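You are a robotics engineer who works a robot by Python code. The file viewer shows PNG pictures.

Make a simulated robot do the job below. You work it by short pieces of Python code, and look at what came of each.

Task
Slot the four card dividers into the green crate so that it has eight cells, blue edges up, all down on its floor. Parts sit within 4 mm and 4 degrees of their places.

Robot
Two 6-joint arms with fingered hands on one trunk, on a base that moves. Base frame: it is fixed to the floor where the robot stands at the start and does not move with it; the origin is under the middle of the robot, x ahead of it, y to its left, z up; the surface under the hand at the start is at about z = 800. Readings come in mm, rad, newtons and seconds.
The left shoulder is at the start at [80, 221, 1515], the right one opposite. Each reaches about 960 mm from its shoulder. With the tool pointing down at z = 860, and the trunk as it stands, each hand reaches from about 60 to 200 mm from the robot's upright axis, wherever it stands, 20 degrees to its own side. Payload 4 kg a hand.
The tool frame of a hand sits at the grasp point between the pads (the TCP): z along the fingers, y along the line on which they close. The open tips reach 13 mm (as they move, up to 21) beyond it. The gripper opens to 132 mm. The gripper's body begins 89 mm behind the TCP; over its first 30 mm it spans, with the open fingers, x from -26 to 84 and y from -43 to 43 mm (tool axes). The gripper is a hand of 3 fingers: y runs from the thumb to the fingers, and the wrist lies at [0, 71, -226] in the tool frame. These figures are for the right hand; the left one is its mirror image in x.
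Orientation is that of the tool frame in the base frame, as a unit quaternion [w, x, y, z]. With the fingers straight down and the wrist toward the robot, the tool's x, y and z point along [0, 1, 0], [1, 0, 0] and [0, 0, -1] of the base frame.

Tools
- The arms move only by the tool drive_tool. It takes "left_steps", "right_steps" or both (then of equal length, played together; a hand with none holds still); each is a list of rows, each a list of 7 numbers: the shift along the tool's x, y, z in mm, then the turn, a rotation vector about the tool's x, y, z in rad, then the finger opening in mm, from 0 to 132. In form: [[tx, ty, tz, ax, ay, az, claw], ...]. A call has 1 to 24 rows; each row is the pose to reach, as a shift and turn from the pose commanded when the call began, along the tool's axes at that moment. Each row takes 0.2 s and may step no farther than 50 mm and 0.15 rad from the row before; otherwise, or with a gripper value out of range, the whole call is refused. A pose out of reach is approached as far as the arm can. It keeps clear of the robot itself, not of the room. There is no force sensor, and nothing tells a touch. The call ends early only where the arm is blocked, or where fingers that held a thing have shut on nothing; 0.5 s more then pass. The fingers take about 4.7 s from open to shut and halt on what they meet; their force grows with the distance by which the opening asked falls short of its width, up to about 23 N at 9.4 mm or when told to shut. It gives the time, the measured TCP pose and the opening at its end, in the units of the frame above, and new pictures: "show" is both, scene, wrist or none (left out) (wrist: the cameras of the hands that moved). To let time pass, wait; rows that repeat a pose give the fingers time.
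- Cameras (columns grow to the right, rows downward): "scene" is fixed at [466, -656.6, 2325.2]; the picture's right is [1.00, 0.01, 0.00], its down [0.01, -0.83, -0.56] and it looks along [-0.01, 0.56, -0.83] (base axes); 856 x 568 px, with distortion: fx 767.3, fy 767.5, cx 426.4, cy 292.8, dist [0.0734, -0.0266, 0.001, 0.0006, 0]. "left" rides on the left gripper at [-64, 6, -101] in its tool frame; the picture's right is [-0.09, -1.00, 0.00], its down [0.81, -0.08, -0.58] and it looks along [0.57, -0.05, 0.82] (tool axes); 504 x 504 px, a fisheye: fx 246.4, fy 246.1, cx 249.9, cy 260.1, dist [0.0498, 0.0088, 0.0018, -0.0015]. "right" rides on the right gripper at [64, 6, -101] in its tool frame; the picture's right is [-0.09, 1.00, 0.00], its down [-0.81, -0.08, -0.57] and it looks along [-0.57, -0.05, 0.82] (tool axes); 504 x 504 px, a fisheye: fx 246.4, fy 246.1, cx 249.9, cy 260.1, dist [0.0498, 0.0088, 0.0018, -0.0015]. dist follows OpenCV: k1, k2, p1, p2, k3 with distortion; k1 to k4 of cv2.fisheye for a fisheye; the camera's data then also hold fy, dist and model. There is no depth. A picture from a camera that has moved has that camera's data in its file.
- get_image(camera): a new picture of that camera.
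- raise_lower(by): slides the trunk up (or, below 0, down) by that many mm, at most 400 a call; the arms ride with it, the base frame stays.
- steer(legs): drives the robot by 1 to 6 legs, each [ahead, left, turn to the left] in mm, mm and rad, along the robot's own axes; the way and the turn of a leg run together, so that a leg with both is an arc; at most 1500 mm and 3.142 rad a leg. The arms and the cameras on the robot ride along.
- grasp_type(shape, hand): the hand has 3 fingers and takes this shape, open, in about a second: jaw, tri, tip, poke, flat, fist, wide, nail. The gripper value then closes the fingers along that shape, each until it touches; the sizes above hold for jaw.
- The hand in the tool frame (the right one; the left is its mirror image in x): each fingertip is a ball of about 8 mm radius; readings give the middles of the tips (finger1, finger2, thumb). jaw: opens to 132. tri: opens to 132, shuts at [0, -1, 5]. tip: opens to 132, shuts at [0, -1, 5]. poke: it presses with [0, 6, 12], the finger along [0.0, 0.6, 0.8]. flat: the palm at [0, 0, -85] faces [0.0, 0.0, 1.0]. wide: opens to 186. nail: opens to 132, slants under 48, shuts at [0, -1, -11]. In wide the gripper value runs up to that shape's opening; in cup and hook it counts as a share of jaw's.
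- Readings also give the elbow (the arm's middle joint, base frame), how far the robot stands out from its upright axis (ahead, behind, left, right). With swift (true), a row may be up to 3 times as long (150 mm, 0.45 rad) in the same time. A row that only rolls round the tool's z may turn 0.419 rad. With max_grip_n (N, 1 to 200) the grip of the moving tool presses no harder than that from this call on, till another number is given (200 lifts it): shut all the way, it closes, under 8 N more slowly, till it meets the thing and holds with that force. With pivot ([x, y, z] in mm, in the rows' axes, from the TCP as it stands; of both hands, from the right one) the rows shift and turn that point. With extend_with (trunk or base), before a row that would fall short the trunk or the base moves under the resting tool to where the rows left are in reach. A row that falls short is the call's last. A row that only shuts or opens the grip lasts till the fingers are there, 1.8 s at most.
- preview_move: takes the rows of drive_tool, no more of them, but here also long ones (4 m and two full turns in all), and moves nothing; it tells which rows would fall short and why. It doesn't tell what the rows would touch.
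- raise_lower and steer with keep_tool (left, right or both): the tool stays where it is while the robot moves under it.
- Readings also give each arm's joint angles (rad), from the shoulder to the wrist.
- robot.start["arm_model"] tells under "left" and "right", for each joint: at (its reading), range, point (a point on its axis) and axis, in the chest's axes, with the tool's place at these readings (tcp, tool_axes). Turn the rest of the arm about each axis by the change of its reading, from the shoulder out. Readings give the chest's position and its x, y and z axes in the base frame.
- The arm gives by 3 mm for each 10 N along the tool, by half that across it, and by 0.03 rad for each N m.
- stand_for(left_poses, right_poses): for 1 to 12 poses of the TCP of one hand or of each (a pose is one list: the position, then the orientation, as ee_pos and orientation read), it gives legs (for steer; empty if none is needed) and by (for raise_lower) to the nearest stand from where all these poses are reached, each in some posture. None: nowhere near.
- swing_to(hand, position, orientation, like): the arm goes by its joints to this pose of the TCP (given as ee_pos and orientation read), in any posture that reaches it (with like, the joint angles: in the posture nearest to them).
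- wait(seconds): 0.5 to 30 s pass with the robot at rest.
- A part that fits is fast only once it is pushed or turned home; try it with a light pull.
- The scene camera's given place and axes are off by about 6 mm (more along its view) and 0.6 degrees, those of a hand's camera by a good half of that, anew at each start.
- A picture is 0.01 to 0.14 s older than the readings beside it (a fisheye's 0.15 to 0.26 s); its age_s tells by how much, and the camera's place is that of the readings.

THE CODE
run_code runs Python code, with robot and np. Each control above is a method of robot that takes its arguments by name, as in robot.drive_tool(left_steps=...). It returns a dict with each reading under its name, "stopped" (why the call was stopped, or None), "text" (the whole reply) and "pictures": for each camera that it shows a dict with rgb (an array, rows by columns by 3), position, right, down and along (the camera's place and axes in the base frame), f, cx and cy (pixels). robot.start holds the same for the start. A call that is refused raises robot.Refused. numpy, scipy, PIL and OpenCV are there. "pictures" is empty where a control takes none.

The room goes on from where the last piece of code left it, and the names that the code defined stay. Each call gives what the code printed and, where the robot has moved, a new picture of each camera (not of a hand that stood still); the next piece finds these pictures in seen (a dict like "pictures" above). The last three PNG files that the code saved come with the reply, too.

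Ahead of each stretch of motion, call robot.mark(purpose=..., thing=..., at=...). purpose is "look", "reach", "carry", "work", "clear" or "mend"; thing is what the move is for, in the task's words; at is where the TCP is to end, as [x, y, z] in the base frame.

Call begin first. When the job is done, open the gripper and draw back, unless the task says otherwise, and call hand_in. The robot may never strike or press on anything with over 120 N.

Request:
begin()

```text
The code runs in /workdir/runs/start0.
time: 0.0
left_ee_pos: [688.8, 443.5, 1031.4]
left_orientation: [0.104, 0.686, 0.685, 0.223]
left_opening: 131.9
left_shape: jaw
left_fingertips: [[-12.4, 73.6, 5.1], [11.6, 74.0, 4.8], [0.0, -74.7, 3.7]]
left_joint angles: [0.311, 0.63, 0.0, 1.14, -0.23, -1.936, -0.318]
left_elbow: [321.8, 299.1, 1233.5]
right_ee_pos: [619.8, 71.5, 1029.8]
right_orientation: [-0.001, 0.707, 0.707, -0.001]
right_opening: 131.8
right_shape: jaw
right_fingertips: [[12.0, 73.7, 5.0], [-12.5, 74.7, 4.7], [-0.4, -75.4, 3.8]]
right_joint angles: [-0.447, 1.038, 0.0, 0.354, 0.312, -2.018, 0.492]
right_elbow: [387.8, -73.5, 1358.1]
trunk travel left (down, up): [-767.0, 73.0]
robot x, y, heading: [1.7, -2.9, 0.001]
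stands out: [770.0, 290.0, 467.0, 314.0]
chest position: [5.8, 1.8, 1513.4]
chest axes: [[1.0, 0.0, -0.0037], [0.0, 1.0, -0.0014], [0.0037, 0.0014, 1.0]]
at 0 s; pictures: scene, right, left
```

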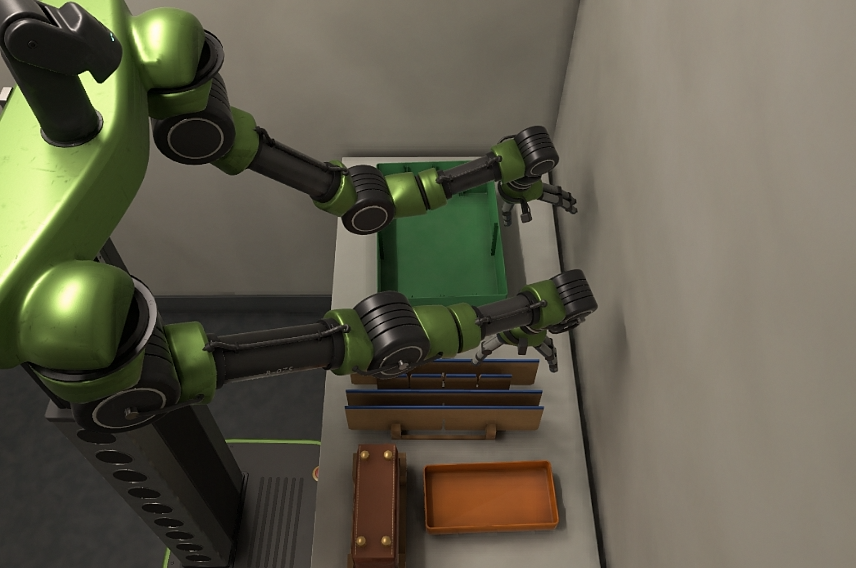

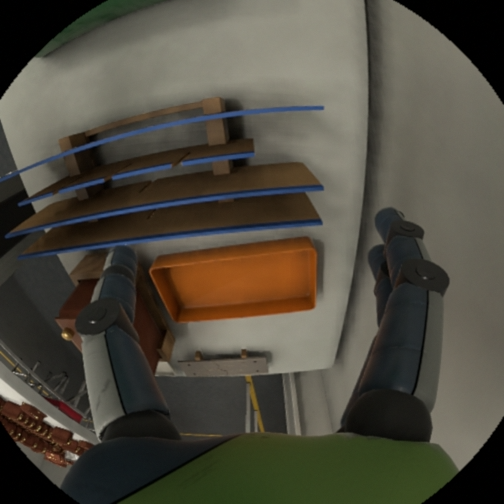

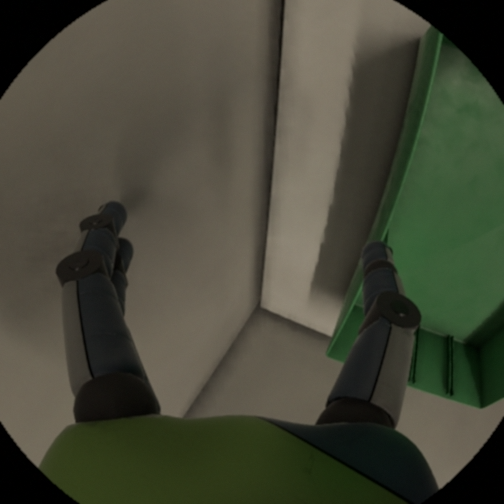

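```python
import cv2, json
from PIL import Image
S=robot.start
print({k:v for k,v in S.items() if k not in('pictures','text')})
P=S['pictures']
for k,p in P.items():
    print(k,{a:b for a,b in p.items() if a!='rgb'})
def crop(p,x0,y0,x1,y1,s,name):
    im=Image.fromarray(np.asarray(p['rgb']).astype(np.uint8)).crop((x0,y0,x1,y1)).resize((int((x1-x0)*s),int((y1-y0)*s)),Image.BICUBIC); im.save(name)
crop(P['scene'],320,330,580,460,5,'a.png')
crop(P['scene'],340,140,560,330,5,'b.png')
crop(P['right'],0,60,350,290,4,'c.png')
```

```text
{'stopped': None, 'time': 0.0, 'left_ee_pos': [688.8, 443.5, 1031.4], 'left_orientation': [0.104, 0.686, 0.685, 0.223], 'left_opening': 131.9, 'left_shape': 'jaw', 'left_fingertips': [[-12.4, 73.6, 5.1], [11.6, 74.0, 4.8], [0.0, -74.7, 3.7]], 'left_joint angles': [0.311, 0.63, 0.0, 1.14, -0.23, -1.936, -0.318], 'left_elbow': [321.8, 299.1, 1233.5], 'right_ee_pos': [619.8, 71.5, 1029.8], 'right_orientation': [-0.001, 0.707, 0.707, -0.001], 'right_opening': 131.8, 'right_shape': 'jaw', 'right_fingertips': [[12.0, 73.7, 5.0], [-12.5, 74.7, 4.7], [-0.4, -75.4, 3.8]], 'right_joint angles': [-0.447, 1.038, 0.0, 0.354, 0.312, -2.018, 0.492], 'right_elbow': [387.8, -73.5, 1358.1], 'trunk travel left (down, up)': [-767.0, 73.0], 'robot x, y, heading': [1.7, -2.9, 0.001], 'stands out': [770.0, 290.0, 467.0, 314.0], 'chest position': [5.8, 1.8, 1513.4], 'chest axes': [[1.0, 0.0, -0.0037], [0.0, 1.0, -0.0014], [0.0037, 0.0014, 1.0]], 'arm_model': {'left': {'at': [0.31015, 0.63094, 0.0, 1.14022, -0.23056, -1.93557, -0.31765], 'range': [[-1.8675, 1.8675], [-1.15192, 2.16421], [0.0, 0.0], [0.03491, 2.56563], [-2.86234, 2.86234], [-2.00713, 2.00713], [-3.00197, 3.00197]], 'point': [[74.1, 218.6, 104.3], [74.4, 218.7, 0.7], [138.0, 239.1, -89.9], [315.3, 296.0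, -278.7], [424.7, 331.0, -293.7], [641.6, 400.5, -246.5], [626.0, 411.2, -313.9]], 'axis': [[-0.0037, -0.0014, 1.0], [0.3051, -0.9523, -0.0002], [0.0, 0.0, 0.0], [0.3051, -0.9523, -0.0002], [-0.9325, -0.2987, -0.2028], [0.3412, -0.9129, -0.2239], [0.2222, -0.1531, 0.9629]], 'slides': [False, False, False, False, False, False, False], 'tcp': [681.6, 440.7, -476.0], 'tool_axes': [[-0.0389, 0.9854, 0.1657], [0.8891, -0.0416, 0.4558], [0.456, 0.165, -0.8745]]}, 'right': {'at': [-0.44715, 1.03865, 0.0, 0.35378, 0.31259, -2.01847, 0.49131], 'range': [[-1.8675, 1.8675], [-1.15192, 2.16421], [0.0, 0.0], [0.03491, 2.56563], [-2.86234, 2.86234], [-2.00713, 2.00713], [-3.00197, 3.00197]], 'point': [[74.1, -223.1, 103.7], [74.4, -222.9, 0.1], [162.1, -180.9, -56.6], [383.7, -74.6, -156.1], [475.0, -30.9, -212.5], [681.5, 68.1, -252.9], [636.8, 68.2, -306.8]], 'axis': [[0.0037, 0.0014, -1.0], [0.4324, -0.9017, 0.0003], [0.0, 0.0, 0.0], [0.4324, -0.9017, 0.0003], [0.888, 0.4258, -0.1736], [0.3634, -0.8812, -0.3025], [-0.6384, 0.001, -0.7697]], 'slides': [False, False, False, False, False, False, False], 'tcp': [612.1, 68.4, -478.9], 'tool_axes': [[-0.0002, 1.0, 0.0014], [1.0, 0.0002, 0.0057], [0.0057, 0.0014, -1.0]]}}}
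scene {'position': array([ 466. , -656.6, 2325.2]), 'right': array([0.9999, 0.0144, 0.    ]), 'down': array([ 0.0119, -0.829 , -0.5592]), 'along': array([-0.008 ,  0.5591, -0.8291]), 'f': 767.3, 'cx': 426.4, 'cy': 292.8, 'fy': 767.5, 'dist': array([ 0.0734, -0.0266,  0.001 ,  0.0006,  0.    ]), 'model': 'radial', 'age_s': 0.054}
right {'position': array([ 624.4,  135.3, 1131.4]), 'right': array([ 9.957e-01, -9.210e-02, -5.000e-04]), 'down': array([-0.0749, -0.8139,  0.5761]), 'along': array([-0.0534, -0.5736, -0.8173]), 'f': 246.4, 'cx': 249.9, 'cy': 260.1, 'fy': 246.1, 'dist': array([ 0.0498,  0.0088,  0.0018, -0.0015]), 'model': 'fisheye', 'age_s': 0.226}
left {'position': array([ 650.9,  362.7, 1112.7]), 'right': array([-0.8854, -0.051 , -0.4619]), 'down': array([-0.3559,  0.7136,  0.6034]), 'along': array([ 0.2988,  0.6987, -0.65  ]), 'f': 246.4, 'cx': 249.9, 'cy': 260.1, 'fy': 246.1, 'dist': array([ 0.0498,  0.0088,  0.0018, -0.0015]), 'model': 'fisheye', 'age_s': 0.207}
at 0 s; pictures: a.png, b.png, c.png
```

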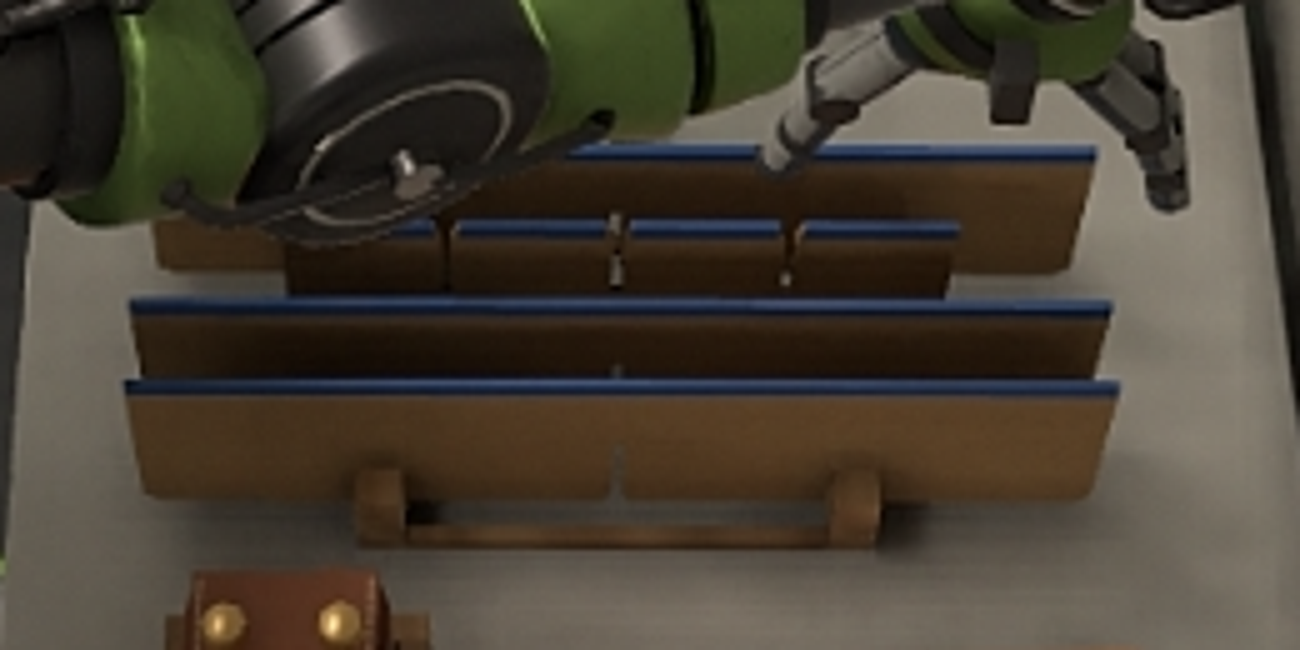

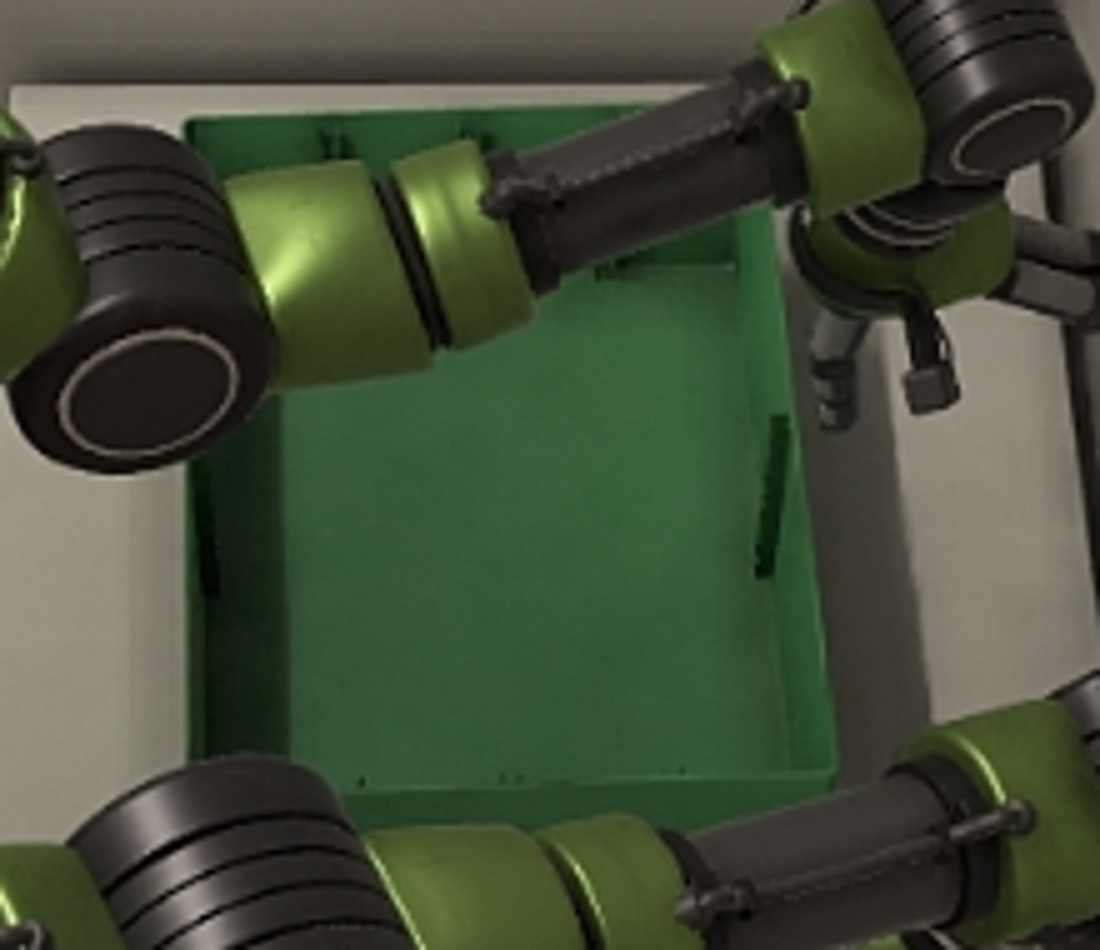

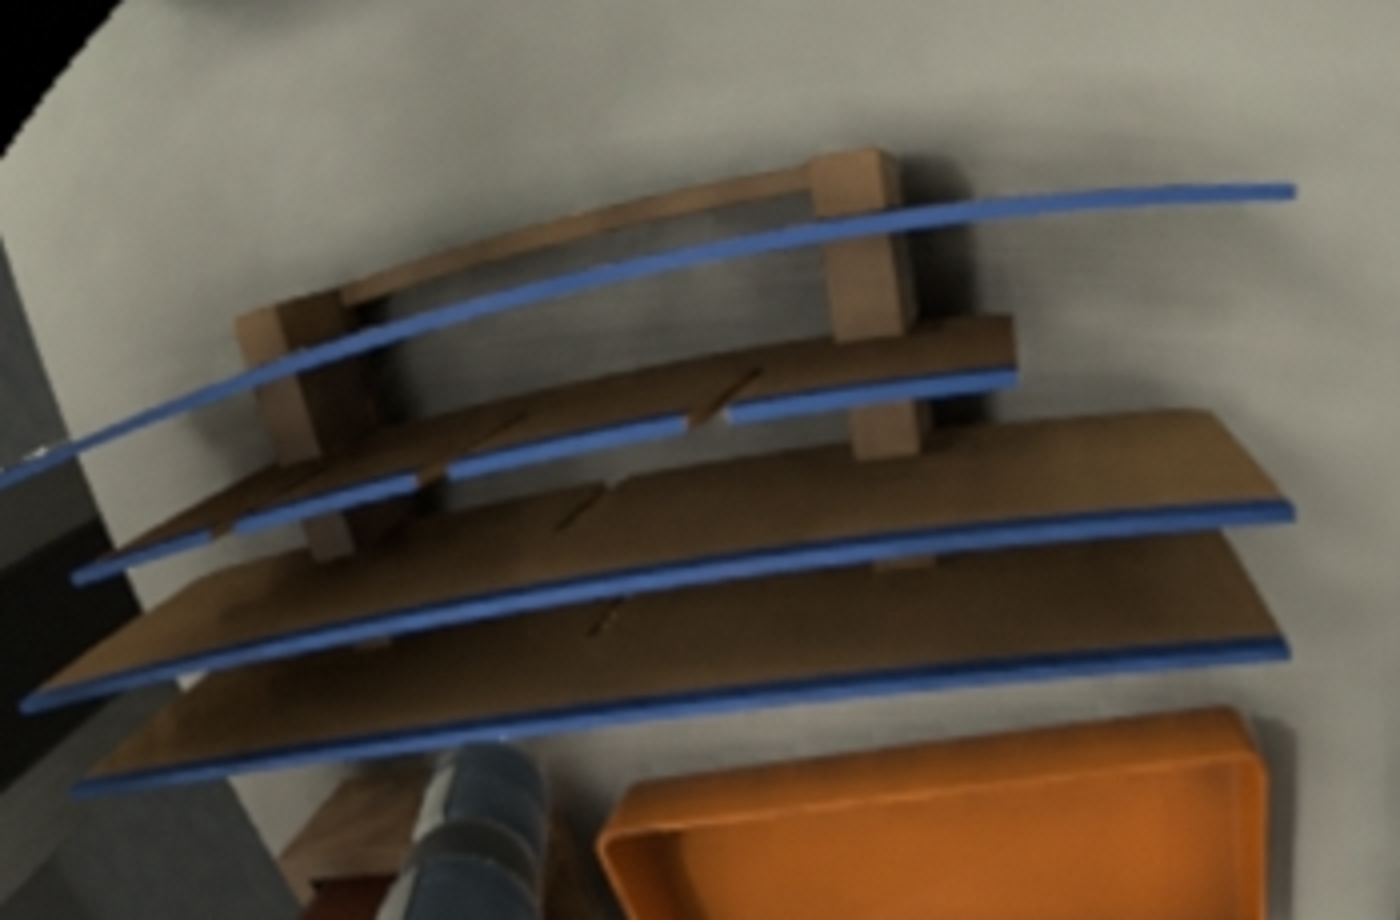

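```python
from scipy.spatial.transform import Rotation as Rot
from scipy.optimize import least_squares
np.set_printoptions(precision=2,suppress=True,linewidth=150)
def camR(p):
    R=np.array([p['right'],p['down'],p['along']],float)
    u,s,vt=np.linalg.svd(R); return u@vt
def Kof(p): return np.array([[p['f'],0,p['cx']],[0,p['fy'],p['cy']],[0,0,1]],float)
def proj(p,X):
    X=np.atleast_2d(np.asarray(X,float)); Y=(X-np.asarray(p['position']))@camR(p).T
    d=np.asarray(p['dist'],float)
    if p['model']=='fisheye':
        r=np.hypot(Y[:,0],Y[:,1]); th=np.arctan2(r,Y[:,2]); td=th*(1+d[0]*th**2+d[1]*th**4+d[2]*th**6+d[3]*th**8)
        s=td/np.maximum(r,1e-9); u=Y[:,0]*s; v=Y[:,1]*s
    else:
        x=Y[:,0]/Y[:,2]; y=Y[:,1]/Y[:,2]; r2=x*x+y*y; k=1+d[0]*r2+d[1]*r2**2+d[4]*r2**3
        u=x*k+2*d[2]*x*y+d[3]*(r2+2*x*x); v=y*k+d[2]*(r2+2*y*y)+2*d[3]*x*y
    return np.c_[u*p['f']+p['cx'],v*p['fy']+p['cy']]
def ray(p,uv):
    uv=np.asarray(uv,float); d=np.asarray(p['dist'],float)
    if p['model']=='fisheye':
        x=(uv[0]-p['cx'])/p['f']; y=(uv[1]-p['cy'])/p['fy']; td=np.hypot(x,y); th=td
        for _ in range(30):
            f=th*(1+d[0]*th**2+d[1]*th**4+d[2]*th**6+d[3]*th**8)-td
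            th-=f/(1+3*d[0]*th**2+5*d[1]*th**4+7*d[2]*th**6+9*d[3]*th**8)
        v=np.array([np.sin(th)*x/max(td,1e-9),np.sin(th)*y/max(td,1e-9),np.cos(th)])
    else:
        q=cv2.undistortPoints(uv.reshape(1,1,2),Kof(p),d).ravel(); v=np.array([q[0],q[1],1]); v/=np.linalg.norm(v)
    return camR(p).T@v
def atz(p,uv,z):
    r=ray(p,uv); o=np.asarray(p['position'],float); return o+r*(z-o[2])/r[2]
def tri(obs):
    A=np.zeros((3,3)); b=np.zeros(3)
    for p,uv in obs:
        r=ray(p,uv); M=np.eye(3)-np.outer(r,r); A+=M; b+=M@np.asarray(p['position'],float)
    X=np.linalg.solve(A,b)
    res=[np.linalg.norm(np.cross(X-np.asarray(p['position']),ray(p,uv))) for p,uv in obs]
    return X,np.array(res)
def uvc(x0,y0,s): return lambda u,v:(x0+(u+.5)/s-.5,y0+(v+.5)/s-.5)
a=uvc(320,330,5); b=uvc(340,140,5); c=uvc(0,60,4)
sc,rc,lc=P['scene'],P['right'],P['left']
for n,us,ur in [('A far',a(1096,150),c(1296,190)),('B far',a(959,227),c(1018,379)),('C far',a(1112,304),c(1295,516)),('D far',a(1119,385),c(1290,654)),('C near',a(129,301),c(22,712)),('D near',a(123,383),c(72,796))]:
    print(n,*tri([(sc,us),(rc,ur)]))
print('bottom D',atz(sc,a(148,497),805),atz(sc,a(1090,499),805))
print('rack',atz(sc,a(357,547),800),atz(sc,a(878,549),800))
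for z in (880,900,920):
  print(z,[atz(sc,b(*u),z) for u in [(186,120),(836,772),(360,785),(510,778),(685,772),(785,417)]])
print([atz(sc,b(*u),803) for u in [(735,267),(762,577),(212,595),(610,278)]])
print('wall',atz(sc,(549,157),800),atz(sc,(599,560),800),atz(sc,(342,157),800),atz(sc,(312,560),800))
crop(P['left'],300,0,504,430,3,'a.png')
```

```text
A far [688.51 131.99 909.47] [1.92 1.92]
B far [627.41  93.24 914.42] [3.34 3.34]
C far [688.63  58.07 914.17] [2.56 2.56]
D far [688.84  21.81 914.82] [2.43 2.43]
C near [290.15  52.98 920.89] [2.33 2.33]
D near [289.93  17.56 919.55] [2.8 2.8]
bottom D [291.98  16.81 805.  ] [692.6  22.  805. ]
rack [381.56  -2.56 800.  ] [602.21  -0.09 800.  ]
880 [array([319.42, 714.64, 880.  ]), array([634.32, 317.37, 880.  ]), array([418.65, 307.15, 880.  ]), array([486.56, 311.95, 880.  ]), array([565.92, 316.37, 880.  ]), array([618.75, 523.94, 880.  ])]
900 [array([321.45, 695.66, 900.  ]), array([631.99, 303.89, 900.  ]), array([419.31, 293.82, 900.  ]), array([486.27, 298.54, 900.  ]), array([564.54, 302.91, 900.  ]), array([616.64, 507.6 , 900.  ])]
920 [array([323.47, 676.69, 920.  ]), array([629.66, 290.42, 920.  ]), array([419.96, 280.48, 920.  ]), array([485.99, 285.14, 920.  ]), array([563.16, 289.44, 920.  ]), array([614.52, 491.26, 920.  ])]
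[array([604.33, 687.37, 803.  ]), array([611.86, 485.02, 803.  ]), array([340.3 , 470.08, 803.  ]), array([538.83, 678.94, 803.  ])]
wall [777.07 820.71 800.  ] [ 791.76 -242.32  800.  ] [215.72 813.24 800.  ] [ 239.74 -251.39  800.  ]
at 0 s; pictures: a.png
```

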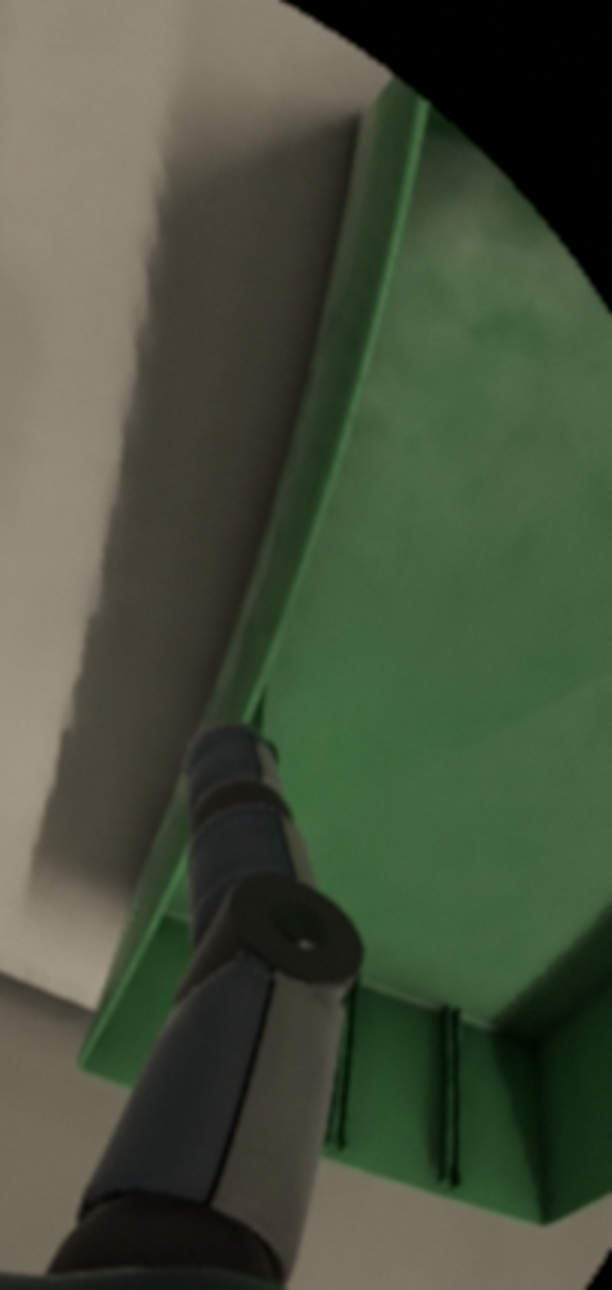

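```python
AM=S['arm_model']
def q2R(q): return Rot.from_quat([q[1],q[2],q[3],q[0]]).as_matrix()
def R2q(R):
    q=Rot.from_matrix(R).as_quat(); return [q[3],q[0],q[1],q[2]]
def fk(hand,q,rd=S,pts=False):
    m=AM[hand]; R=np.eye(3); t=np.zeros(3); out=[]
    for i in range(7):
        ax=np.array(m['axis'][i]); pt=np.array(m['point'][i]); out.append(R@pt+t)
        if np.linalg.norm(ax)<.5: continue
        Ri=Rot.from_rotvec(ax/np.linalg.norm(ax)*(q[i]-m['at'][i])).as_matrix()
        t=R@(pt-Ri@pt)+t; R=R@Ri
    C=np.array(rd['chest axes']).T; c0=np.array(rd['chest position'])
    p=C@(R@np.array(m['tcp'])+t)+c0; Rt=C@R@np.array(m['tool_axes']).T
    if pts: return p,Rt,np.array([C@o+c0 for o in out])
    return p,Rt
def ik(hand,p,R,q0,rd=S):
    idx=[0,1,3,4,5,6]
    def f(x):
        q=np.zeros(7); q[idx]=x; pp,RR=fk(hand,q,rd); return np.r_[pp-p,300*Rot.from_matrix(RR@R.T).as_rotvec()]
    r=least_squares(f,np.array(q0)[idx]); q=np.zeros(7); q[idx]=r.x; return q,np.linalg.norm(r.fun)
def Rdown(yaw):  # yaw = heading of tool y in the base frame
    y=np.array([np.cos(yaw),np.sin(yaw),0]); z=np.array([0,0,-1.]); return np.c_[np.cross(y,z),y,z]
print(fk('left',S['left_joint angles']),q2R(S['left_orientation']))
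def chain(hand,poses,q,n=12):
    p0,R0=fk(hand,q)
    for p1,R1 in poses:
        rv=Rot.from_matrix(R1@R0.T).as_rotvec(); qs=[]
        for s in np.linspace(0,1,n+1)[1:]:
            q,e=ik(hand,p0+(np.array(p1)-p0)*s,Rot.from_rotvec(rv*s).as_matrix()@R0,q); qs.append(q)
        qs=np.array(qs); print(np.array(p1),'q',q,'e %.1f'%e,'j6 rng',qs[:,5].min().round(2),qs[:,5].max().round(2)); p0,R0=np.array(p1,float),R1
    return q
d=np.radians
for sg in (1,-1):
    print('sign',sg)
    q=chain('left',[([490,93,1000],Rdown(sg*d(90))),([490,93,900],Rdown(sg*d(90))),([490,93,1050],Rdown(sg*d(90))),([475,485,1050],Rdown(sg*d(90)+d(3))),([475,485,900],Rdown(sg*d(90)+d(3))),([490,20,1050],Rdown(sg*d(90)))],S['left_joint angles'])
    for yy in (sg*180,0):
        print(' long yaw',yy)
        chain('left',[([405,485,1050],Rdown(d(yy+3))),([405,485,900],Rdown(d(yy+3))),([545,485,1050],Rdown(d(yy+3))),([545,485,900],Rdown(d(yy+3)))],q)
```

```text
(array([ 684.93,  442.01, 1033.53]), array([[-0.04,  0.89,  0.45],
       [ 0.99, -0.04,  0.16],
       [ 0.16,  0.45, -0.88]])) [[-0.04  0.89  0.45]
 [ 0.99 -0.04  0.16]
 [ 0.16  0.45 -0.88]]
sign 1
[ 490   93 1000] q [-0.14  0.11  0.    1.81  0.7  -1.75  1.9 ] e 0.0 j6 rng -2.21 -1.75
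[490  93 900] q [-0.14  0.09  0.    1.54  0.69 -1.53  1.71] e 0.0 j6 rng -1.73 -1.53
[ 490   93 1050] q [-0.14  0.15  0.    1.91  0.73 -1.86  1.99] e 0.0 j6 rng -1.86 -1.56
[ 475  485 1050] q [ 0.71  0.41  0.    1.54  0.73 -2.28  1.31] e 0.0 j6 rng -2.28 -1.9
[475 485 900] q [ 0.71  0.38  0.    1.14  0.58 -1.93  1.01] e 0.0 j6 rng -2.25 -1.93
[ 490   20 1050] q [-0.31  0.19  0.    1.86  0.67 -1.75  2.1 ] e 0.0 j6 rng -1.98 -1.75
 long yaw 180
[ 405  485 1050] q [ 0.8   0.03  0.    2.06  0.45 -1.54  2.51] e 0.0 j6 rng -1.73 -1.54
[405 485 900] q [ 0.8  -0.05  0.    1.7   0.5  -1.15  2.3 ] e 0.0 j6 rng -1.51 -1.15
[ 545  485 1050] q [ 0.58  0.3   0.    1.71  0.34 -1.39  2.65] e 0.0 j6 rng -1.39 -1.17
[545 485 900] q [ 0.58  0.25  0.    1.33  0.4  -0.99  2.49] e 0.0 j6 rng -1.36 -0.99
 long yaw 0
[ 405  485 1050] q [ 0.6   0.31  0.    1.69 -0.62 -2.53 -0.96] e 0.0 j6 rng -2.73 -1.88
[405 485 900] q [ 0.6   0.27  0.    1.31 -0.41 -2.16 -0.67] e 0.0 j6 rng -2.5 -2.16
[ 545  485 1050] q [ 0.46  0.65  0.    1.14 -0.39 -2.41 -0.62] e 0.0 j6 rng -2.41 -2.19
[545 485 900] q [ 0.46  0.76  0.    0.5  -0.28 -1.9  -0.41] e 0.0 j6 rng -2.38 -1.9
sign -1
[ 490   93 1000] q [-0.45  0.22  0.    1.67 -0.73 -2.1  -1.43] e 0.0 j6 rng -2.1 -1.98
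[490  93 900] q [-0.45  0.2   0.    1.4  -0.65 -1.88 -1.23] e 0.0 j6 rng -2.08 -1.88
[ 490   93 1050] q [-0.45  0.25  0.    1.77 -0.8  -2.2  -1.55] e 0.0 j6 rng -2.2 -1.91
[ 475  485 1050] q [ 0.45  0.22  0.    1.81 -0.64 -1.69 -2.16] e 0.0 j6 rng -2.17 -1.69
[475 485 900] q [ 0.45  0.17  0.    1.44 -0.65 -1.35 -1.91] e 0.0 j6 rng -1.66 -1.35
[ 490   20 1050] q [-0.58  0.35  0.    1.64 -0.76 -2.25 -1.4 ] e 0.0 j6 rng -2.25 -1.43
 long yaw -180
[ 405  485 1050] q [ 0.8   0.03  0.    2.06  0.45 -1.54 -3.77] e 0.0 j6 rng -2.17 -1.4
[405 485 900] q [ 0.8  -0.05  0.    1.7   0.5  -1.15 -3.98] e 0.0 j6 rng -1.51 -1.15
[ 545  485 1050] q [ 0.58  0.3   0.    1.71  0.34 -1.39 -3.63] e 0.0 j6 rng -1.39 -1.17
[545 485 900] q [ 0.58  0.25  0.    1.33  0.4  -0.99 -3.79] e 0.0 j6 rng -1.36 -0.99
 long yaw 0
[ 405  485 1050] q [ 0.6   0.31  0.    1.69 -0.62 -2.53 -0.96] e 0.0 j6 rng -2.53 -2.31
[405 485 900] q [ 0.6   0.27  0.    1.31 -0.41 -2.16 -0.67] e 0.0 j6 rng -2.5 -2.16
[ 545  485 1050] q [ 0.46  0.65  0.    1.14 -0.39 -2.41 -0.62] e 0.0 j6 rng -2.41 -2.19
[545 485 900] q [ 0.46  0.76  0.    0.5  -0.28 -1.9  -0.41] e 0.0 j6 rng -2.38 -1.9
at 0 s; pictures: none, as the robot has not moved
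```

```python
def Rg(yaw,tilt): # degrees; tilt>0 leans the fingers toward tool -x (forward at yaw 90)
    return Rdown(d(yaw))@Rot.from_rotvec([0,-d(tilt),0]).as_matrix()
print(Rg(90,25))
for tl in (20,30):
    print('tilt',tl)
    q=chain('left',[([590,280,1050],Rg(45,tl)),([490,93,1000],Rg(90,tl)),([490,93,900],Rg(90,tl)),([490,93,1050],Rg(90,tl)),([475,485,1050],Rg(93,tl)),([475,485,900],Rg(93,tl)),([490,20,1050],Rg(90,tl)),([405,485,1050],Rg(183,tl)),([405,485,900],Rg(183,tl)),([545,485,1050],Rg(183,tl)),([545,485,900],Rg(183,tl))],S['left_joint angles'])
for u in [(363,455),(388,455)]:
    print(tri([(sc,u),(rc,(68,336))]))
e=uvc(300,0,3)
print('crate corner far-left',tri([(sc,b(186,120)),(lc,e(543,1224))]))
print('crate corner near-right',tri([(sc,b(836,772)),(lc,e(425,100))]))
print('rib top',tri([(sc,b(333,132)),(lc,e(448,1185))]))
print('rib2 top',tri([(sc,b(474,127)),(lc,e(336,1147))]))
```

```text
[[-0.91  0.    0.42]
 [ 0.    1.   -0.  ]
 [-0.42  0.   -0.91]]
tilt 20
[ 590  280 1050] q [ 0.31  0.44  0.    1.45  0.77 -2.29  0.75] e 0.0 j6 rng -2.3 -2.0
[ 490   93 1000] q [-0.17 -0.1   0.    2.    0.63 -1.46  1.69] e 0.0 j6 rng -2.24 -1.46
[490  93 900] q [-0.17 -0.12  0.    1.73  0.68 -1.23  1.5 ] e 0.0 j6 rng -1.44 -1.23
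[ 490   93 1050] q [-0.17 -0.06  0.    2.11  0.63 -1.58  1.77] e 0.0 j6 rng -1.58 -1.25
[ 475  485 1050] q [ 0.81  0.25  0.    1.74  0.86 -2.12  1.1 ] e 0.0 j6 rng -2.12 -1.63
[475 485 900] q [ 0.81  0.21  0.    1.35  0.73 -1.82  0.77] e 0.0 j6 rng -2.1 -1.82
[ 490   20 1050] q [-0.37 -0.01  0.    2.05  0.53 -1.48  1.92] e 0.0 j6 rng -1.82 -1.48
[ 405  485 1050] q [ 0.62 -0.11  0.    2.16  0.13 -1.3   2.46] e 0.0 j6 rng -1.45 -1.3
[405 485 900] q [ 0.62 -0.17  0.    1.78  0.16 -0.85  2.39] e 0.0 j6 rng -1.26 -0.85
[ 545  485 1050] q [ 0.43  0.2   0.    1.8  -0.01 -1.23  2.63] e 0.0 j6 rng -1.23 -0.89
[545 485 900] q [ 0.43  0.16  0.    1.42 -0.01 -0.81  2.64] e 0.0 j6 rng -1.2 -0.81
tilt 30
[ 590  280 1050] q [ 0.38  0.39  0.    1.48  0.88 -2.23  0.65] e 0.0 j6 rng -2.26 -2.0
[ 490   93 1000] q [-0.19 -0.2   0.    2.05  0.63 -1.27  1.56] e 0.0 j6 rng -2.18 -1.27
[490  93 900] q [-0.19 -0.2   0.    1.76  0.71 -1.04  1.36] e 0.0 j6 rng -1.25 -1.04
[ 490   93 1050] q [-0.19 -0.17  0.    2.17  0.6  -1.39  1.65] e 0.0 j6 rng -1.39 -1.07
[ 475  485 1050] q [ 0.87  0.17  0.    1.79  0.93 -2.03  0.97] e 0.0 j6 rng -2.03 -1.45
[475 485 900] q [ 0.87  0.14  0.    1.39  0.82 -1.75  0.62] e 0.0 j6 rng -2.01 -1.75
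[ 490   20 1050] q [-0.41 -0.11  0.    2.11  0.47 -1.29  1.83] e 0.0 j6 rng -1.74 -1.29
[ 405  485 1050] q [ 0.52 -0.17  0.    2.17 -0.06 -1.16  2.48] e 0.0 j6 rng -1.26 -1.13
[405 485 900] q [ 0.52 -0.21  0.    1.77 -0.08 -0.71  2.52] e 0.0 j6 rng -1.12 -0.71
[ 545  485 1050] q [ 0.35  0.16  0.    1.81 -0.19 -1.14  2.65] e 0.0 j6 rng -1.14 -0.75
[545 485 900] q [ 0.35  0.13  0.    1.4  -0.27 -0.72  2.77] e 0.0 j6 rng -1.11 -0.72
(array([ 337.55, -100.13,  954.62]), array([1.75, 1.75]))
(array([373.26, -91.03, 964.48]), array([18.14, 18.14]))
crate corner far-left (array([324.62, 678.71, 922.57]), array([3.42, 3.42]))
crate corner near-right (array([626.18, 311.34, 892.38]), array([7.05, 7.05]))
rib top (array([398.19, 671.75, 922.76]), array([3.62, 3.62]))
rib2 top (array([467.9 , 672.57, 924.78]), array([2.46, 2.46]))
at 0 s; pictures: none, as the robot has not moved
```

```python
from scipy.spatial.transform import Slerp
from scipy.interpolate import PchipInterpolator
import pickle
def meas(r,h): return np.array(r[h+'_ee_pos'],float),q2R(r[h+'_orientation'])
LOG=[('start',S,P)]
def brief(r,hs=('left',)):
    print('t',r['time'],'stopped',r['stopped'],'chest',r['chest position'])
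    for h in hs:
        p,R=meas(r,h); pc,Rc=CMD[h][:2]
        print(h,p,'err',p-pc,'rot err deg',np.degrees(Rot.from_matrix(R@Rc.T).as_rotvec()),'open',r[h+'_opening'],'q',r[h+'_joint angles'])
def rows_for(h,poses):
    p0,R0=CMD[h][:2]
    return [[*map(float,R0.T@(np.array(p)-p0)),*map(float,Rot.from_matrix(R0.T@R).as_rotvec()),float(g)] for p,R,g in poses]
def go(left=None,right=None,tag='',**kw):
    global LAST
    args={}
    if left: args['left_steps']=rows_for('left',left)
    if right: args['right_steps']=rows_for('right',right)
    r=robot.drive_tool(show='both',**args,**kw)
    for h,ps in (('left',left),('right',right)):
        if ps: CMD[h]=[np.array(ps[-1][0],float),ps[-1][1],ps[-1][2]]
    LAST=r; LOG.append((tag,r,r['pictures'])); brief(r,[h for h,ps in (('left',left),('right',right)) if ps])
    if r['stopped']: print(r['text'])
    return r
robot.mark(purpose='reach',thing='short card divider',at=[689,443,1101])
r=robot.raise_lower(by=70); LAST=r; print(r['text'])
CMD={h:[*meas(r,h),132] for h in ('left','right')}
q0=np.array(r['left_joint angles'])
q1,e1=ik('left',np.array([490,95,985]),Rg(90,25),[-.17,-.1,0,2,.6,-1.4,1.7],r); print(q1,e1)
for s in np.linspace(0,1,11):
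    p,R=fk('left',q0+(q1-q0)*s,r); print(p,R[:,2],np.degrees(np.arctan2(R[1,1],R[0,1])).round(),'finger',p+R@[0,82,5],'cam',p+R@[-64,6,-101],R@[.57,-.05,.82])
q0r=np.array(r['right_joint angles'])
for dq in ([0.45,0,0,0,0,0,0],[0.5,-.5,0,1.0,-.3,0.2,-.4]):
    print(fk('right',q0r+dq,r))
```

```text
time: 1.4
left_ee_pos: [689.8, 443.7, 1102.1]
left_orientation: [0.104, 0.686, 0.685, 0.223]
left_opening: 131.9
left_shape: jaw
left_fingertips: [[-12.4, 73.6, 5.1], [11.6, 74.0, 4.8], [0.0, -74.7, 3.7]]
left_joint angles: [0.311, 0.634, 0.0, 1.136, -0.23, -1.934, -0.318]
left_elbow: [320.3, 300.8, 1305.0]
right_ee_pos: [619.5, 71.1, 1099.6]
right_orientation: [-0.001, 0.707, 0.707, -0.003]
right_opening: 131.8
right_shape: jaw
right_fingertips: [[12.0, 73.7, 5.0], [-12.5, 74.7, 4.7], [-0.4, -75.4, 3.8]]
right_joint angles: [-0.449, 1.04, 0.0, 0.351, 0.312, -2.019, 0.492]
right_elbow: [390.0, -71.9, 1427.5]
trunk travel left (down, up): [-837.0, 3.0]
robot x, y, heading: [1.7, -2.9, 0.001]
stands out: [770.0, 290.0, 467.0, 314.0]
chest position: [5.8, 3.2, 1584.3]
chest axes: [[1.0, 0.0, -0.0034], [0.0, 1.0, -0.0013], [0.0034, 0.0013, 1.0]]
[-0.18 -0.17  0.    1.79  0.68 -1.17  1.46] 2.0113452281656402e-11
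[ 686.58  443.94 1105.79] [ 0.45  0.16 -0.88] -3.0 finger [ 761.86  441.41 1138.57] cam [ 648.59  364.1  1186.49] [ 0.31  0.7  -0.65]
[ 693.31  407.22 1085.53] [ 0.53  0.18 -0.83] 4.0 finger [ 764.58  412.81 1126.01] cam [ 654.41  326.44 1164.86] [ 0.31  0.71 -0.64]
[ 693.48  369.93 1067.75] [ 0.58  0.2  -0.79] 13.0 finger [ 759.59  385.11 1114.09] cam [ 655.61  289.46 1147.88] [ 0.29  0.7  -0.65]
[ 687.08  332.77 1051.89] [ 0.62  0.21 -0.76] 24.0 finger [ 747.07  358.76 1101.64] cam [ 651.92  254.2  1135.1 ] [ 0.27  0.68 -0.68]
[ 674.29  296.23 1037.52] [ 0.64  0.21 -0.74] 36.0 finger [ 727.42  333.73 1087.72] cam [ 643.32  221.57 1125.83] [ 0.23  0.65 -0.73]
[ 655.49  260.56 1024.35] [ 0.64  0.22 -0.74] 48.0 finger [ 701.19  309.64 1071.8 ] cam [ 629.97  192.28 1119.32] [ 0.18  0.59 -0.79]
[ 631.16  225.81 1012.36] [ 0.63  0.21 -0.75] 60.0 finger [ 669.    285.78 1053.85] cam [ 612.18  166.75 1114.75] [ 0.12  0.51 -0.85]
[ 601.85  191.94 1001.79] [ 0.6   0.18 -0.78] 69.0 finger [ 631.45  261.28 1034.41] cam [ 590.37  145.12 1111.37] [ 0.06  0.41 -0.91]
[568.12 158.84 993.17] [ 0.55  0.14 -0.82] 76.0 finger [ 589.08  235.33 1014.57] cam [ 564.99  127.23 1108.59] [-0.02  0.27 -0.96]
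[530.61 126.49 987.26] [ 0.49  0.08 -0.87] 83.0 finger [542.44 207.32 995.94] cam [ 536.5   112.71 1106.03] [-0.09  0.12 -0.99]
[490.  95. 985.] [ 0.42 -0.   -0.91] 90.0 finger [492.11 177.   980.47] cam [ 505.32  101.   1103.58] [-0.17 -0.05 -0.98]
(array([ 688.91, -190.1 , 1103.32]), array([[ 0.43,  0.9 , -0.  ],
       [ 0.9 , -0.43, -0.  ],
       [-0.  ,  0.  , -1.  ]]))
(array([ 747.14, -259.28, 1142.82]), array([[ 0.14,  0.71,  0.69],
       [ 0.99, -0.11, -0.08],
       [ 0.02,  0.7 , -0.72]]))
at 1 s; pictures: scene, right, left
```

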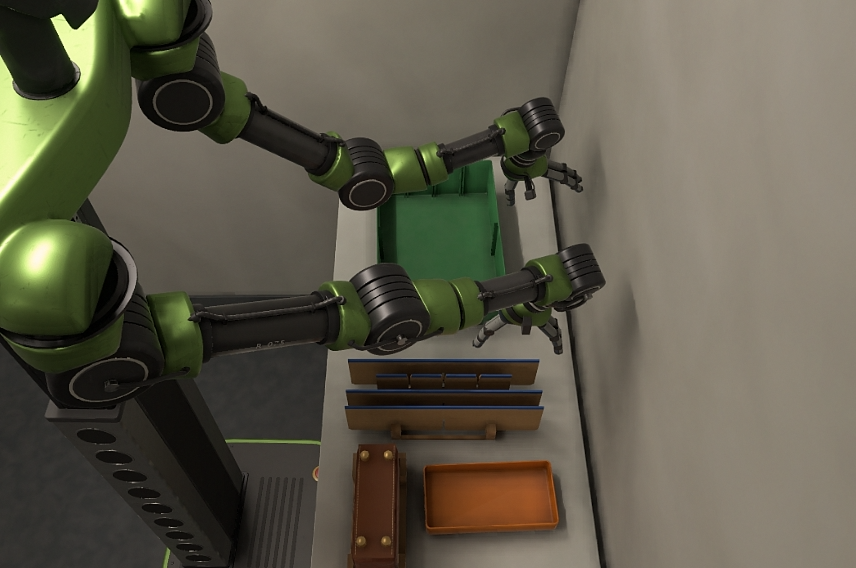

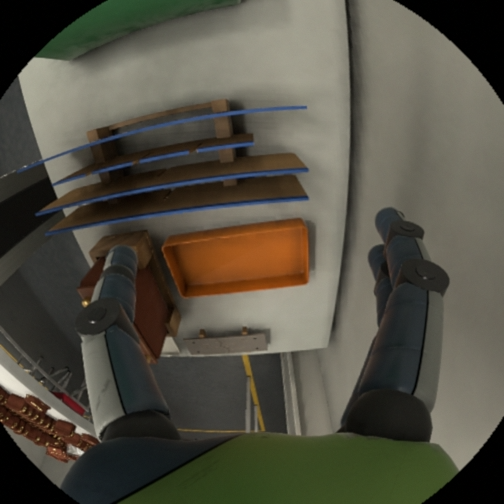

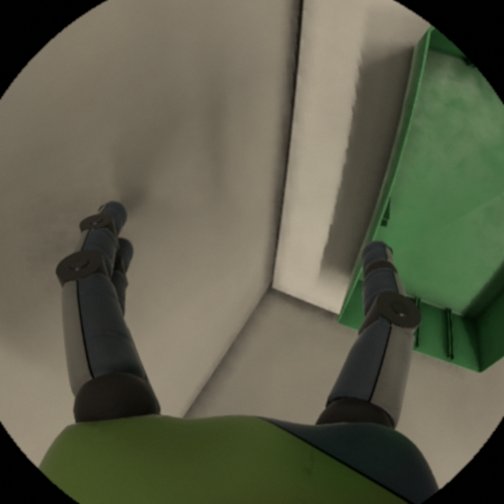

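```python
LOG.append(('raised',r,seen))
def path(h,wps,n,ease=True,start=None):
    """smooth path from the commanded pose through waypoints (p,R,g,weight)"""
    st=start or CMD[h]
    ps=[st[0]]+[np.array(w[0],float) for w in wps]; Rs=[st[1]]+[w[1] for w in wps]; gs=[st[2]]+[w[2] for w in wps]
    L=[0]
    for i in range(len(wps)):
        L.append(L[-1]+max(np.linalg.norm(ps[i+1]-ps[i]),330*Rot.from_matrix(Rs[i+1]@Rs[i].T).magnitude(),1e-3))
    L=np.array(L)/L[-1]
    s=np.linspace(0,1,n+1)[1:]
    if ease and n>3:
        w=np.ones(n); w[0]=w[-1]=.45; 
        if n>5: w[1]=w[-2]=.8
        s=np.cumsum(w)/w.sum()
    s=np.clip(s,0,1)
    pi=PchipInterpolator(L,np.array(ps)); sl=Slerp(L,Rot.from_matrix(np.array(Rs)))
    return [(pi(t),sl(t).as_matrix(),float(np.interp(t,L,gs))) for t in s]
def check(h,poses,verbose=False):
    q=np.array(LAST[h+'_joint angles']); qs=[]; p0,R0=CMD[h][:2]; ms=ma=0
    for p,R,g in poses:
        q,e=ik(h,np.array(p),R,q,LAST); qs.append(q); ms=max(ms,np.linalg.norm(p-p0)); ma=max(ma,Rot.from_matrix(R@R0.T).magnitude()); p0,R0=p,R
        if verbose: print(np.array(p),q,round(e,1))
    qs=np.array(qs); print(h,'min',qs.min(0),'max',qs.max(0),'step %.1f %.3f'%(ms,ma))
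Rmid=fk('left',q0+(q1-q0)*.62,r)[1]; Rmid=Rot.from_matrix(Rmid).as_matrix()
pl=path('left',[([540,345,1060],Rmid,110)],11)
pr=path('right',[([490,-250,1100],Rdown(d(-5))@Rot.from_rotvec([-d(20),0,0]).as_matrix(),132)],11)
check('left',pl,True); check('right',pr,True); print(pr[-1][1])
print(robot.preview_move(left_steps=rows_for('left',pl),right_steps=rows_for('right',pr))['text'])
```

```text
[ 682.7   439.02 1100.11] [ 0.31  0.62  0.    1.15 -0.2  -1.94 -0.28] 0.0
[ 670.09  430.71 1096.56] [ 0.32  0.56  0.    1.24 -0.14 -1.96 -0.21] 0.0
[ 654.32  420.32 1092.13] [ 0.32  0.49  0.    1.34 -0.06 -1.98 -0.11] 0.0
[ 638.55  409.93 1087.7 ] [ 0.33  0.42  0.    1.43  0.01 -1.98 -0.02] 0.0
[ 622.78  399.54 1083.27] [ 0.34  0.35  0.    1.51  0.08 -1.97  0.08] 0.0
[ 607.02  389.16 1078.83] [ 0.34  0.28  0.    1.59  0.15 -1.95  0.17] 0.0
[ 591.25  378.77 1074.4 ] [ 0.35  0.22  0.    1.67  0.22 -1.92  0.26] 0.0
[ 575.48  368.38 1069.97] [ 0.35  0.15  0.    1.74  0.28 -1.88  0.35] 0.0
[ 559.71  357.99 1065.54] [ 0.36  0.07  0.    1.8   0.33 -1.82  0.43] 0.0
[ 547.1   349.68 1061.99] [ 0.36  0.02  0.    1.85  0.37 -1.77  0.49] 0.0
[ 540.  345. 1060.] [ 0.36 -0.02  0.    1.87  0.39 -1.74  0.53] 0.0
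left min [ 0.31 -0.02  0.    1.15 -0.2  -1.98 -0.28] max [ 0.36  0.62  0.    1.87  0.39 -1.74  0.53] step 19.4 0.102
[ 613.37   55.89 1099.62] [-0.43  0.93  0.    0.56  0.31 -2.11  0.51] 0.0
[ 602.46   28.85 1099.65] [-0.4   0.78  0.    0.85  0.31 -2.23  0.53] 0.0
[ 588.83   -4.95 1099.69] [-0.37  0.65  0.    1.09  0.29 -2.31  0.52] 0.0
[ 575.2   -38.75 1099.74] [-0.32  0.55  0.    1.27  0.27 -2.36  0.49] 0.0
[ 561.57  -72.55 1099.78] [-0.28  0.46  0.    1.42  0.23 -2.39  0.45] 0.0
[ 547.93 -106.35 1099.82] [-0.23  0.38  0.    1.55  0.19 -2.41  0.39] 0.0
[ 534.3  -140.15 1099.86] [-0.17  0.3   0.    1.66  0.15 -2.42  0.31] 0.0
[ 520.67 -173.95 1099.91] [-0.1   0.24  0.    1.76  0.1  -2.42  0.23] 0.0
[ 507.04 -207.75 1099.95] [-0.03  0.18  0.    1.85  0.06 -2.41  0.14] 0.0
[ 496.13 -234.79 1099.98] [ 0.04  0.13  0.    1.9   0.02 -2.4   0.06] 0.0
[ 490. -250. 1100.] [ 0.07  0.11  0.    1.93  0.01 -2.39  0.02] 0.0
right min [-0.43  0.11  0.    0.56  0.01 -2.42  0.02] max [ 0.07  0.93  0.    1.93  0.31 -2.11  0.53] step 36.4 0.038
[[ 0.09  0.94  0.34]
 [ 1.   -0.08 -0.03]
 [-0.    0.34 -0.94]]
right hand would fall short: row 1, 2, 3, 4, 5, 6, 7, 8, 9, 10, 11 (row 1: joint 5 at its end (1 is at the shoulder); short by 15.0 mm and 0.017 rad; no clear posture reaches the last pose from here; it does with the base 0.0 mm ahead and 450.0 to the left; it does with the tool turned by [0.314, -0.401, 0.122] rad about the base axes; with extend_with the robot looks for a place from which the rows are in reach)
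left fingertips at the last pose, as now bent (base frame): [[579.0, 392.0, 1101.0], [563.0, 407.0, 1092.0], [510.0, 289.0, 1018.0]]
right fingertips at the last pose, as now bent (base frame): [[559.0, -246.0, 1123.0], [557.0, -270.0, 1122.0], [418.0, -246.0, 1072.0]]
at 1 s; pictures: scene
```

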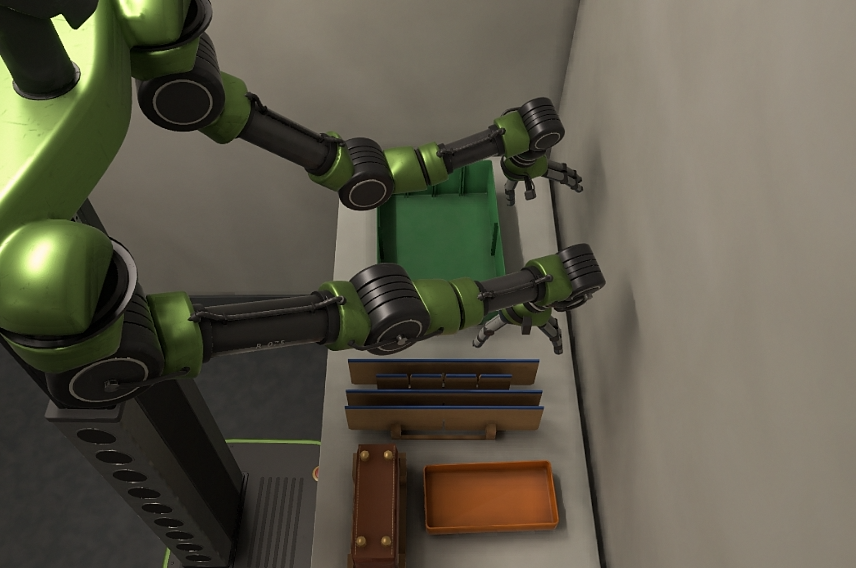

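```python
qe=np.array([0.2,0.42,0,1.35,0.1,-1.95,0.2])
pf0,Rf0=fk('right',q0r,r)
w=np.ones(12); w[0]=w[-1]=.45; w[1]=w[-2]=.8; ss=np.cumsum(w)/w.sum()
pr=[]
for s in ss:
    p,R=fk('right',q0r+(qe-q0r)*s,r); R=Rot.from_matrix(R@Rf0.T@CMD['right'][1]).as_matrix(); p=p+CMD['right'][0]-pf0
    pr.append((p,R,132)); print(p,p+R@[0,82,5],p+R@[0,-84,5])
pl=path('left',[([540,345,1060],Rmid,100)],12)
check('left',pl); check('right',pr)
print(robot.preview_move(left_steps=rows_for('left',pl),right_steps=rows_for('right',pr))['text'])
```

```text
[ 629.7    55.96 1094.48] [ 711.76   54.55 1090.75] [ 545.8    57.46 1088.19]
[ 646.07   27.95 1086.01] [ 728.12   24.02 1085.38] [ 562.56   32.13 1076.55]
[ 663.2    -8.79 1076.58] [ 744.98  -15.89 1079.85] [ 580.47   -1.29 1063.16]
[ 676.47  -47.06 1068.48] [ 757.66  -57.32 1075.67] [ 594.84  -36.28 1051.11]
[ 685.76  -86.41 1061.75] [ 766.05  -99.79 1072.86] [ 605.55  -72.48 1040.45]
[ 691.   -126.41 1056.44] [ 770.08 -142.83 1071.45] [ 612.51 -109.47 1031.26]
[ 692.15 -166.62 1052.58] [ 769.73 -185.96 1071.47] [ 615.68 -146.85 1023.57]
[ 689.25 -206.59 1050.21] [ 765.05 -228.68 1072.92] [ 615.05 -184.21 1017.43]
[ 682.36 -245.9  1049.35] [ 756.12 -270.55 1075.83] [ 610.67 -221.16 1012.89]
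[ 671.61 -284.12 1050.03] [ 743.1  -311.1  1080.19] [ 602.63 -257.31 1009.99]
[ 660.34 -313.64 1051.69] [ 729.88 -342.31 1084.74] [ 593.64 -285.39 1008.86]
[ 653.   -329.76 1053.07] [ 721.38 -359.3  1087.71] [ 587.63 -300.78 1008.7 ]
left min [ 0.31 -0.02  0.    1.15 -0.2  -1.98 -0.28] max [ 0.36  0.62  0.    1.87  0.39 -1.74  0.53] step 17.5 0.092
right min [-0.42  1.09  0.   -0.89  0.13 -1.92  0.07] max [ 0.2   1.48  0.    0.21  0.29 -0.78  0.45] step 41.6 0.063
every row is in reach
left fingertips at the last pose, as now bent (base frame): [[579.0, 392.0, 1101.0], [563.0, 407.0, 1092.0], [510.0, 289.0, 1018.0]]
right fingertips at the last pose, as now bent (base frame): [[716.0, -347.0, 1087.0], [707.0, -370.0, 1086.0], [592.0, -306.0, 1016.0]]
at 1 s; pictures: scene
```

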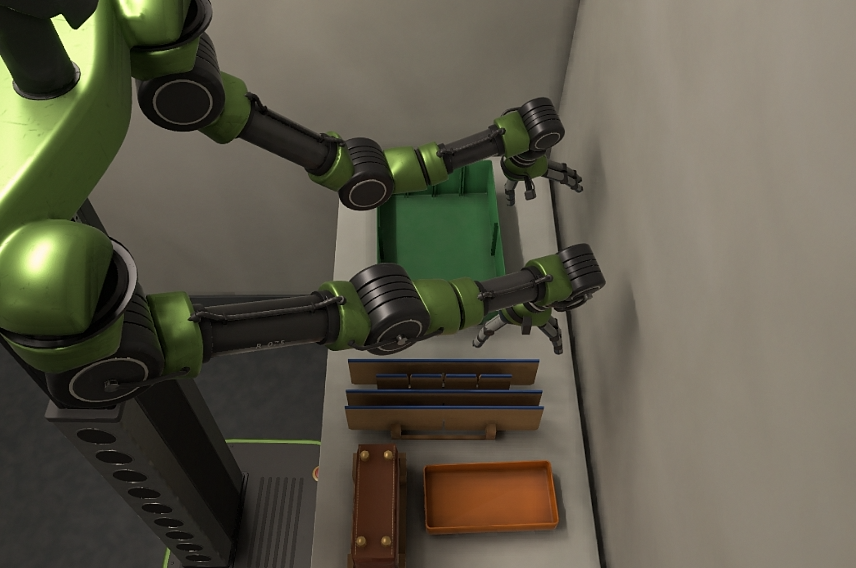

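```python
pr=[]
for s in ss:
    p=CMD['right'][0]+(np.array([620,-320,1075])-CMD['right'][0])*s
    R=Rdown(d(-10*s))@Rot.from_rotvec([-d(38)*(1-(1-s)**2),0,0]).as_matrix()
    pr.append((p,R,132))
check('right',pr,True)
pv=robot.preview_move(left_steps=rows_for('left',pl),right_steps=rows_for('right',pr))['text']; print(pv)
if pv.startswith('every row'):
    robot.mark(purpose='reach',thing='short card divider',at=[490,95,985])
    r=go(left=pl,right=pr,tag='way1')
    crop(r['pictures']['left'],0,0,504,504,2.5,'a.png')
```

```text
[ 619.52   54.34 1098.55] [-0.43  0.9   0.    0.63  0.3  -2.1   0.51] 0.0
[ 619.56   24.54 1096.67] [-0.4   0.74  0.    0.93  0.26 -2.17  0.51] 0.0
[ 619.61  -12.71 1094.33] [-0.36  0.61  0.    1.16  0.2  -2.18  0.48] 0.0
[ 619.65  -49.95 1091.99] [-0.31  0.51  0.    1.33  0.15 -2.16  0.43] 0.0
[ 619.7   -87.2  1089.64] [-0.26  0.43  0.    1.45  0.1  -2.13  0.37] 0.0
[ 619.75 -124.45 1087.3 ] [-0.2   0.36  0.    1.53  0.06 -2.09  0.31] 0.0
[ 619.8  -161.7  1084.96] [-0.13  0.31  0.    1.6   0.04 -2.04  0.25] 0.0
[ 619.85 -198.95 1082.61] [-0.06  0.27  0.    1.63  0.02 -2.    0.19] 0.0
[ 619.89 -236.19 1080.27] [ 0.01  0.25  0.    1.65  0.01 -1.96  0.13] 0.0
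[ 619.94 -273.44 1077.93] [ 0.09  0.24  0.    1.65  0.   -1.93  0.06] 0.0
[ 619.98 -303.24 1076.05] [ 0.15  0.24  0.    1.64  0.   -1.92  0.02] 0.0
[ 620. -320. 1075.] [ 0.19  0.25  0.    1.63 -0.   -1.91 -0.01] 0.0
right min [-0.43  0.24  0.    0.63 -0.   -2.18 -0.01] max [ 0.19  0.9   0.    1.65  0.3  -1.91  0.51] step 37.3 0.107
right hand would fall short: row 1, 2, 3, 4, 5, 6, 7, 8, 9, 10, 11, 12 (row 1: joint 5 at its end (1 is at the shoulder); short by 16.0 mm and 0.052 rad; another posture of the arm reaches the last pose; with extend_with the robot looks for a place from which the rows are in reach)
left fingertips at the last pose, as now bent (base frame): [[579.0, 392.0, 1101.0], [563.0, 407.0, 1092.0], [510.0, 289.0, 1018.0]]
right fingertips at the last pose, as now bent (base frame): [[679.0, -321.0, 1119.0], [675.0, -345.0, 1119.0], [561.0, -312.0, 1027.0]]
at 1 s; pictures: scene
```

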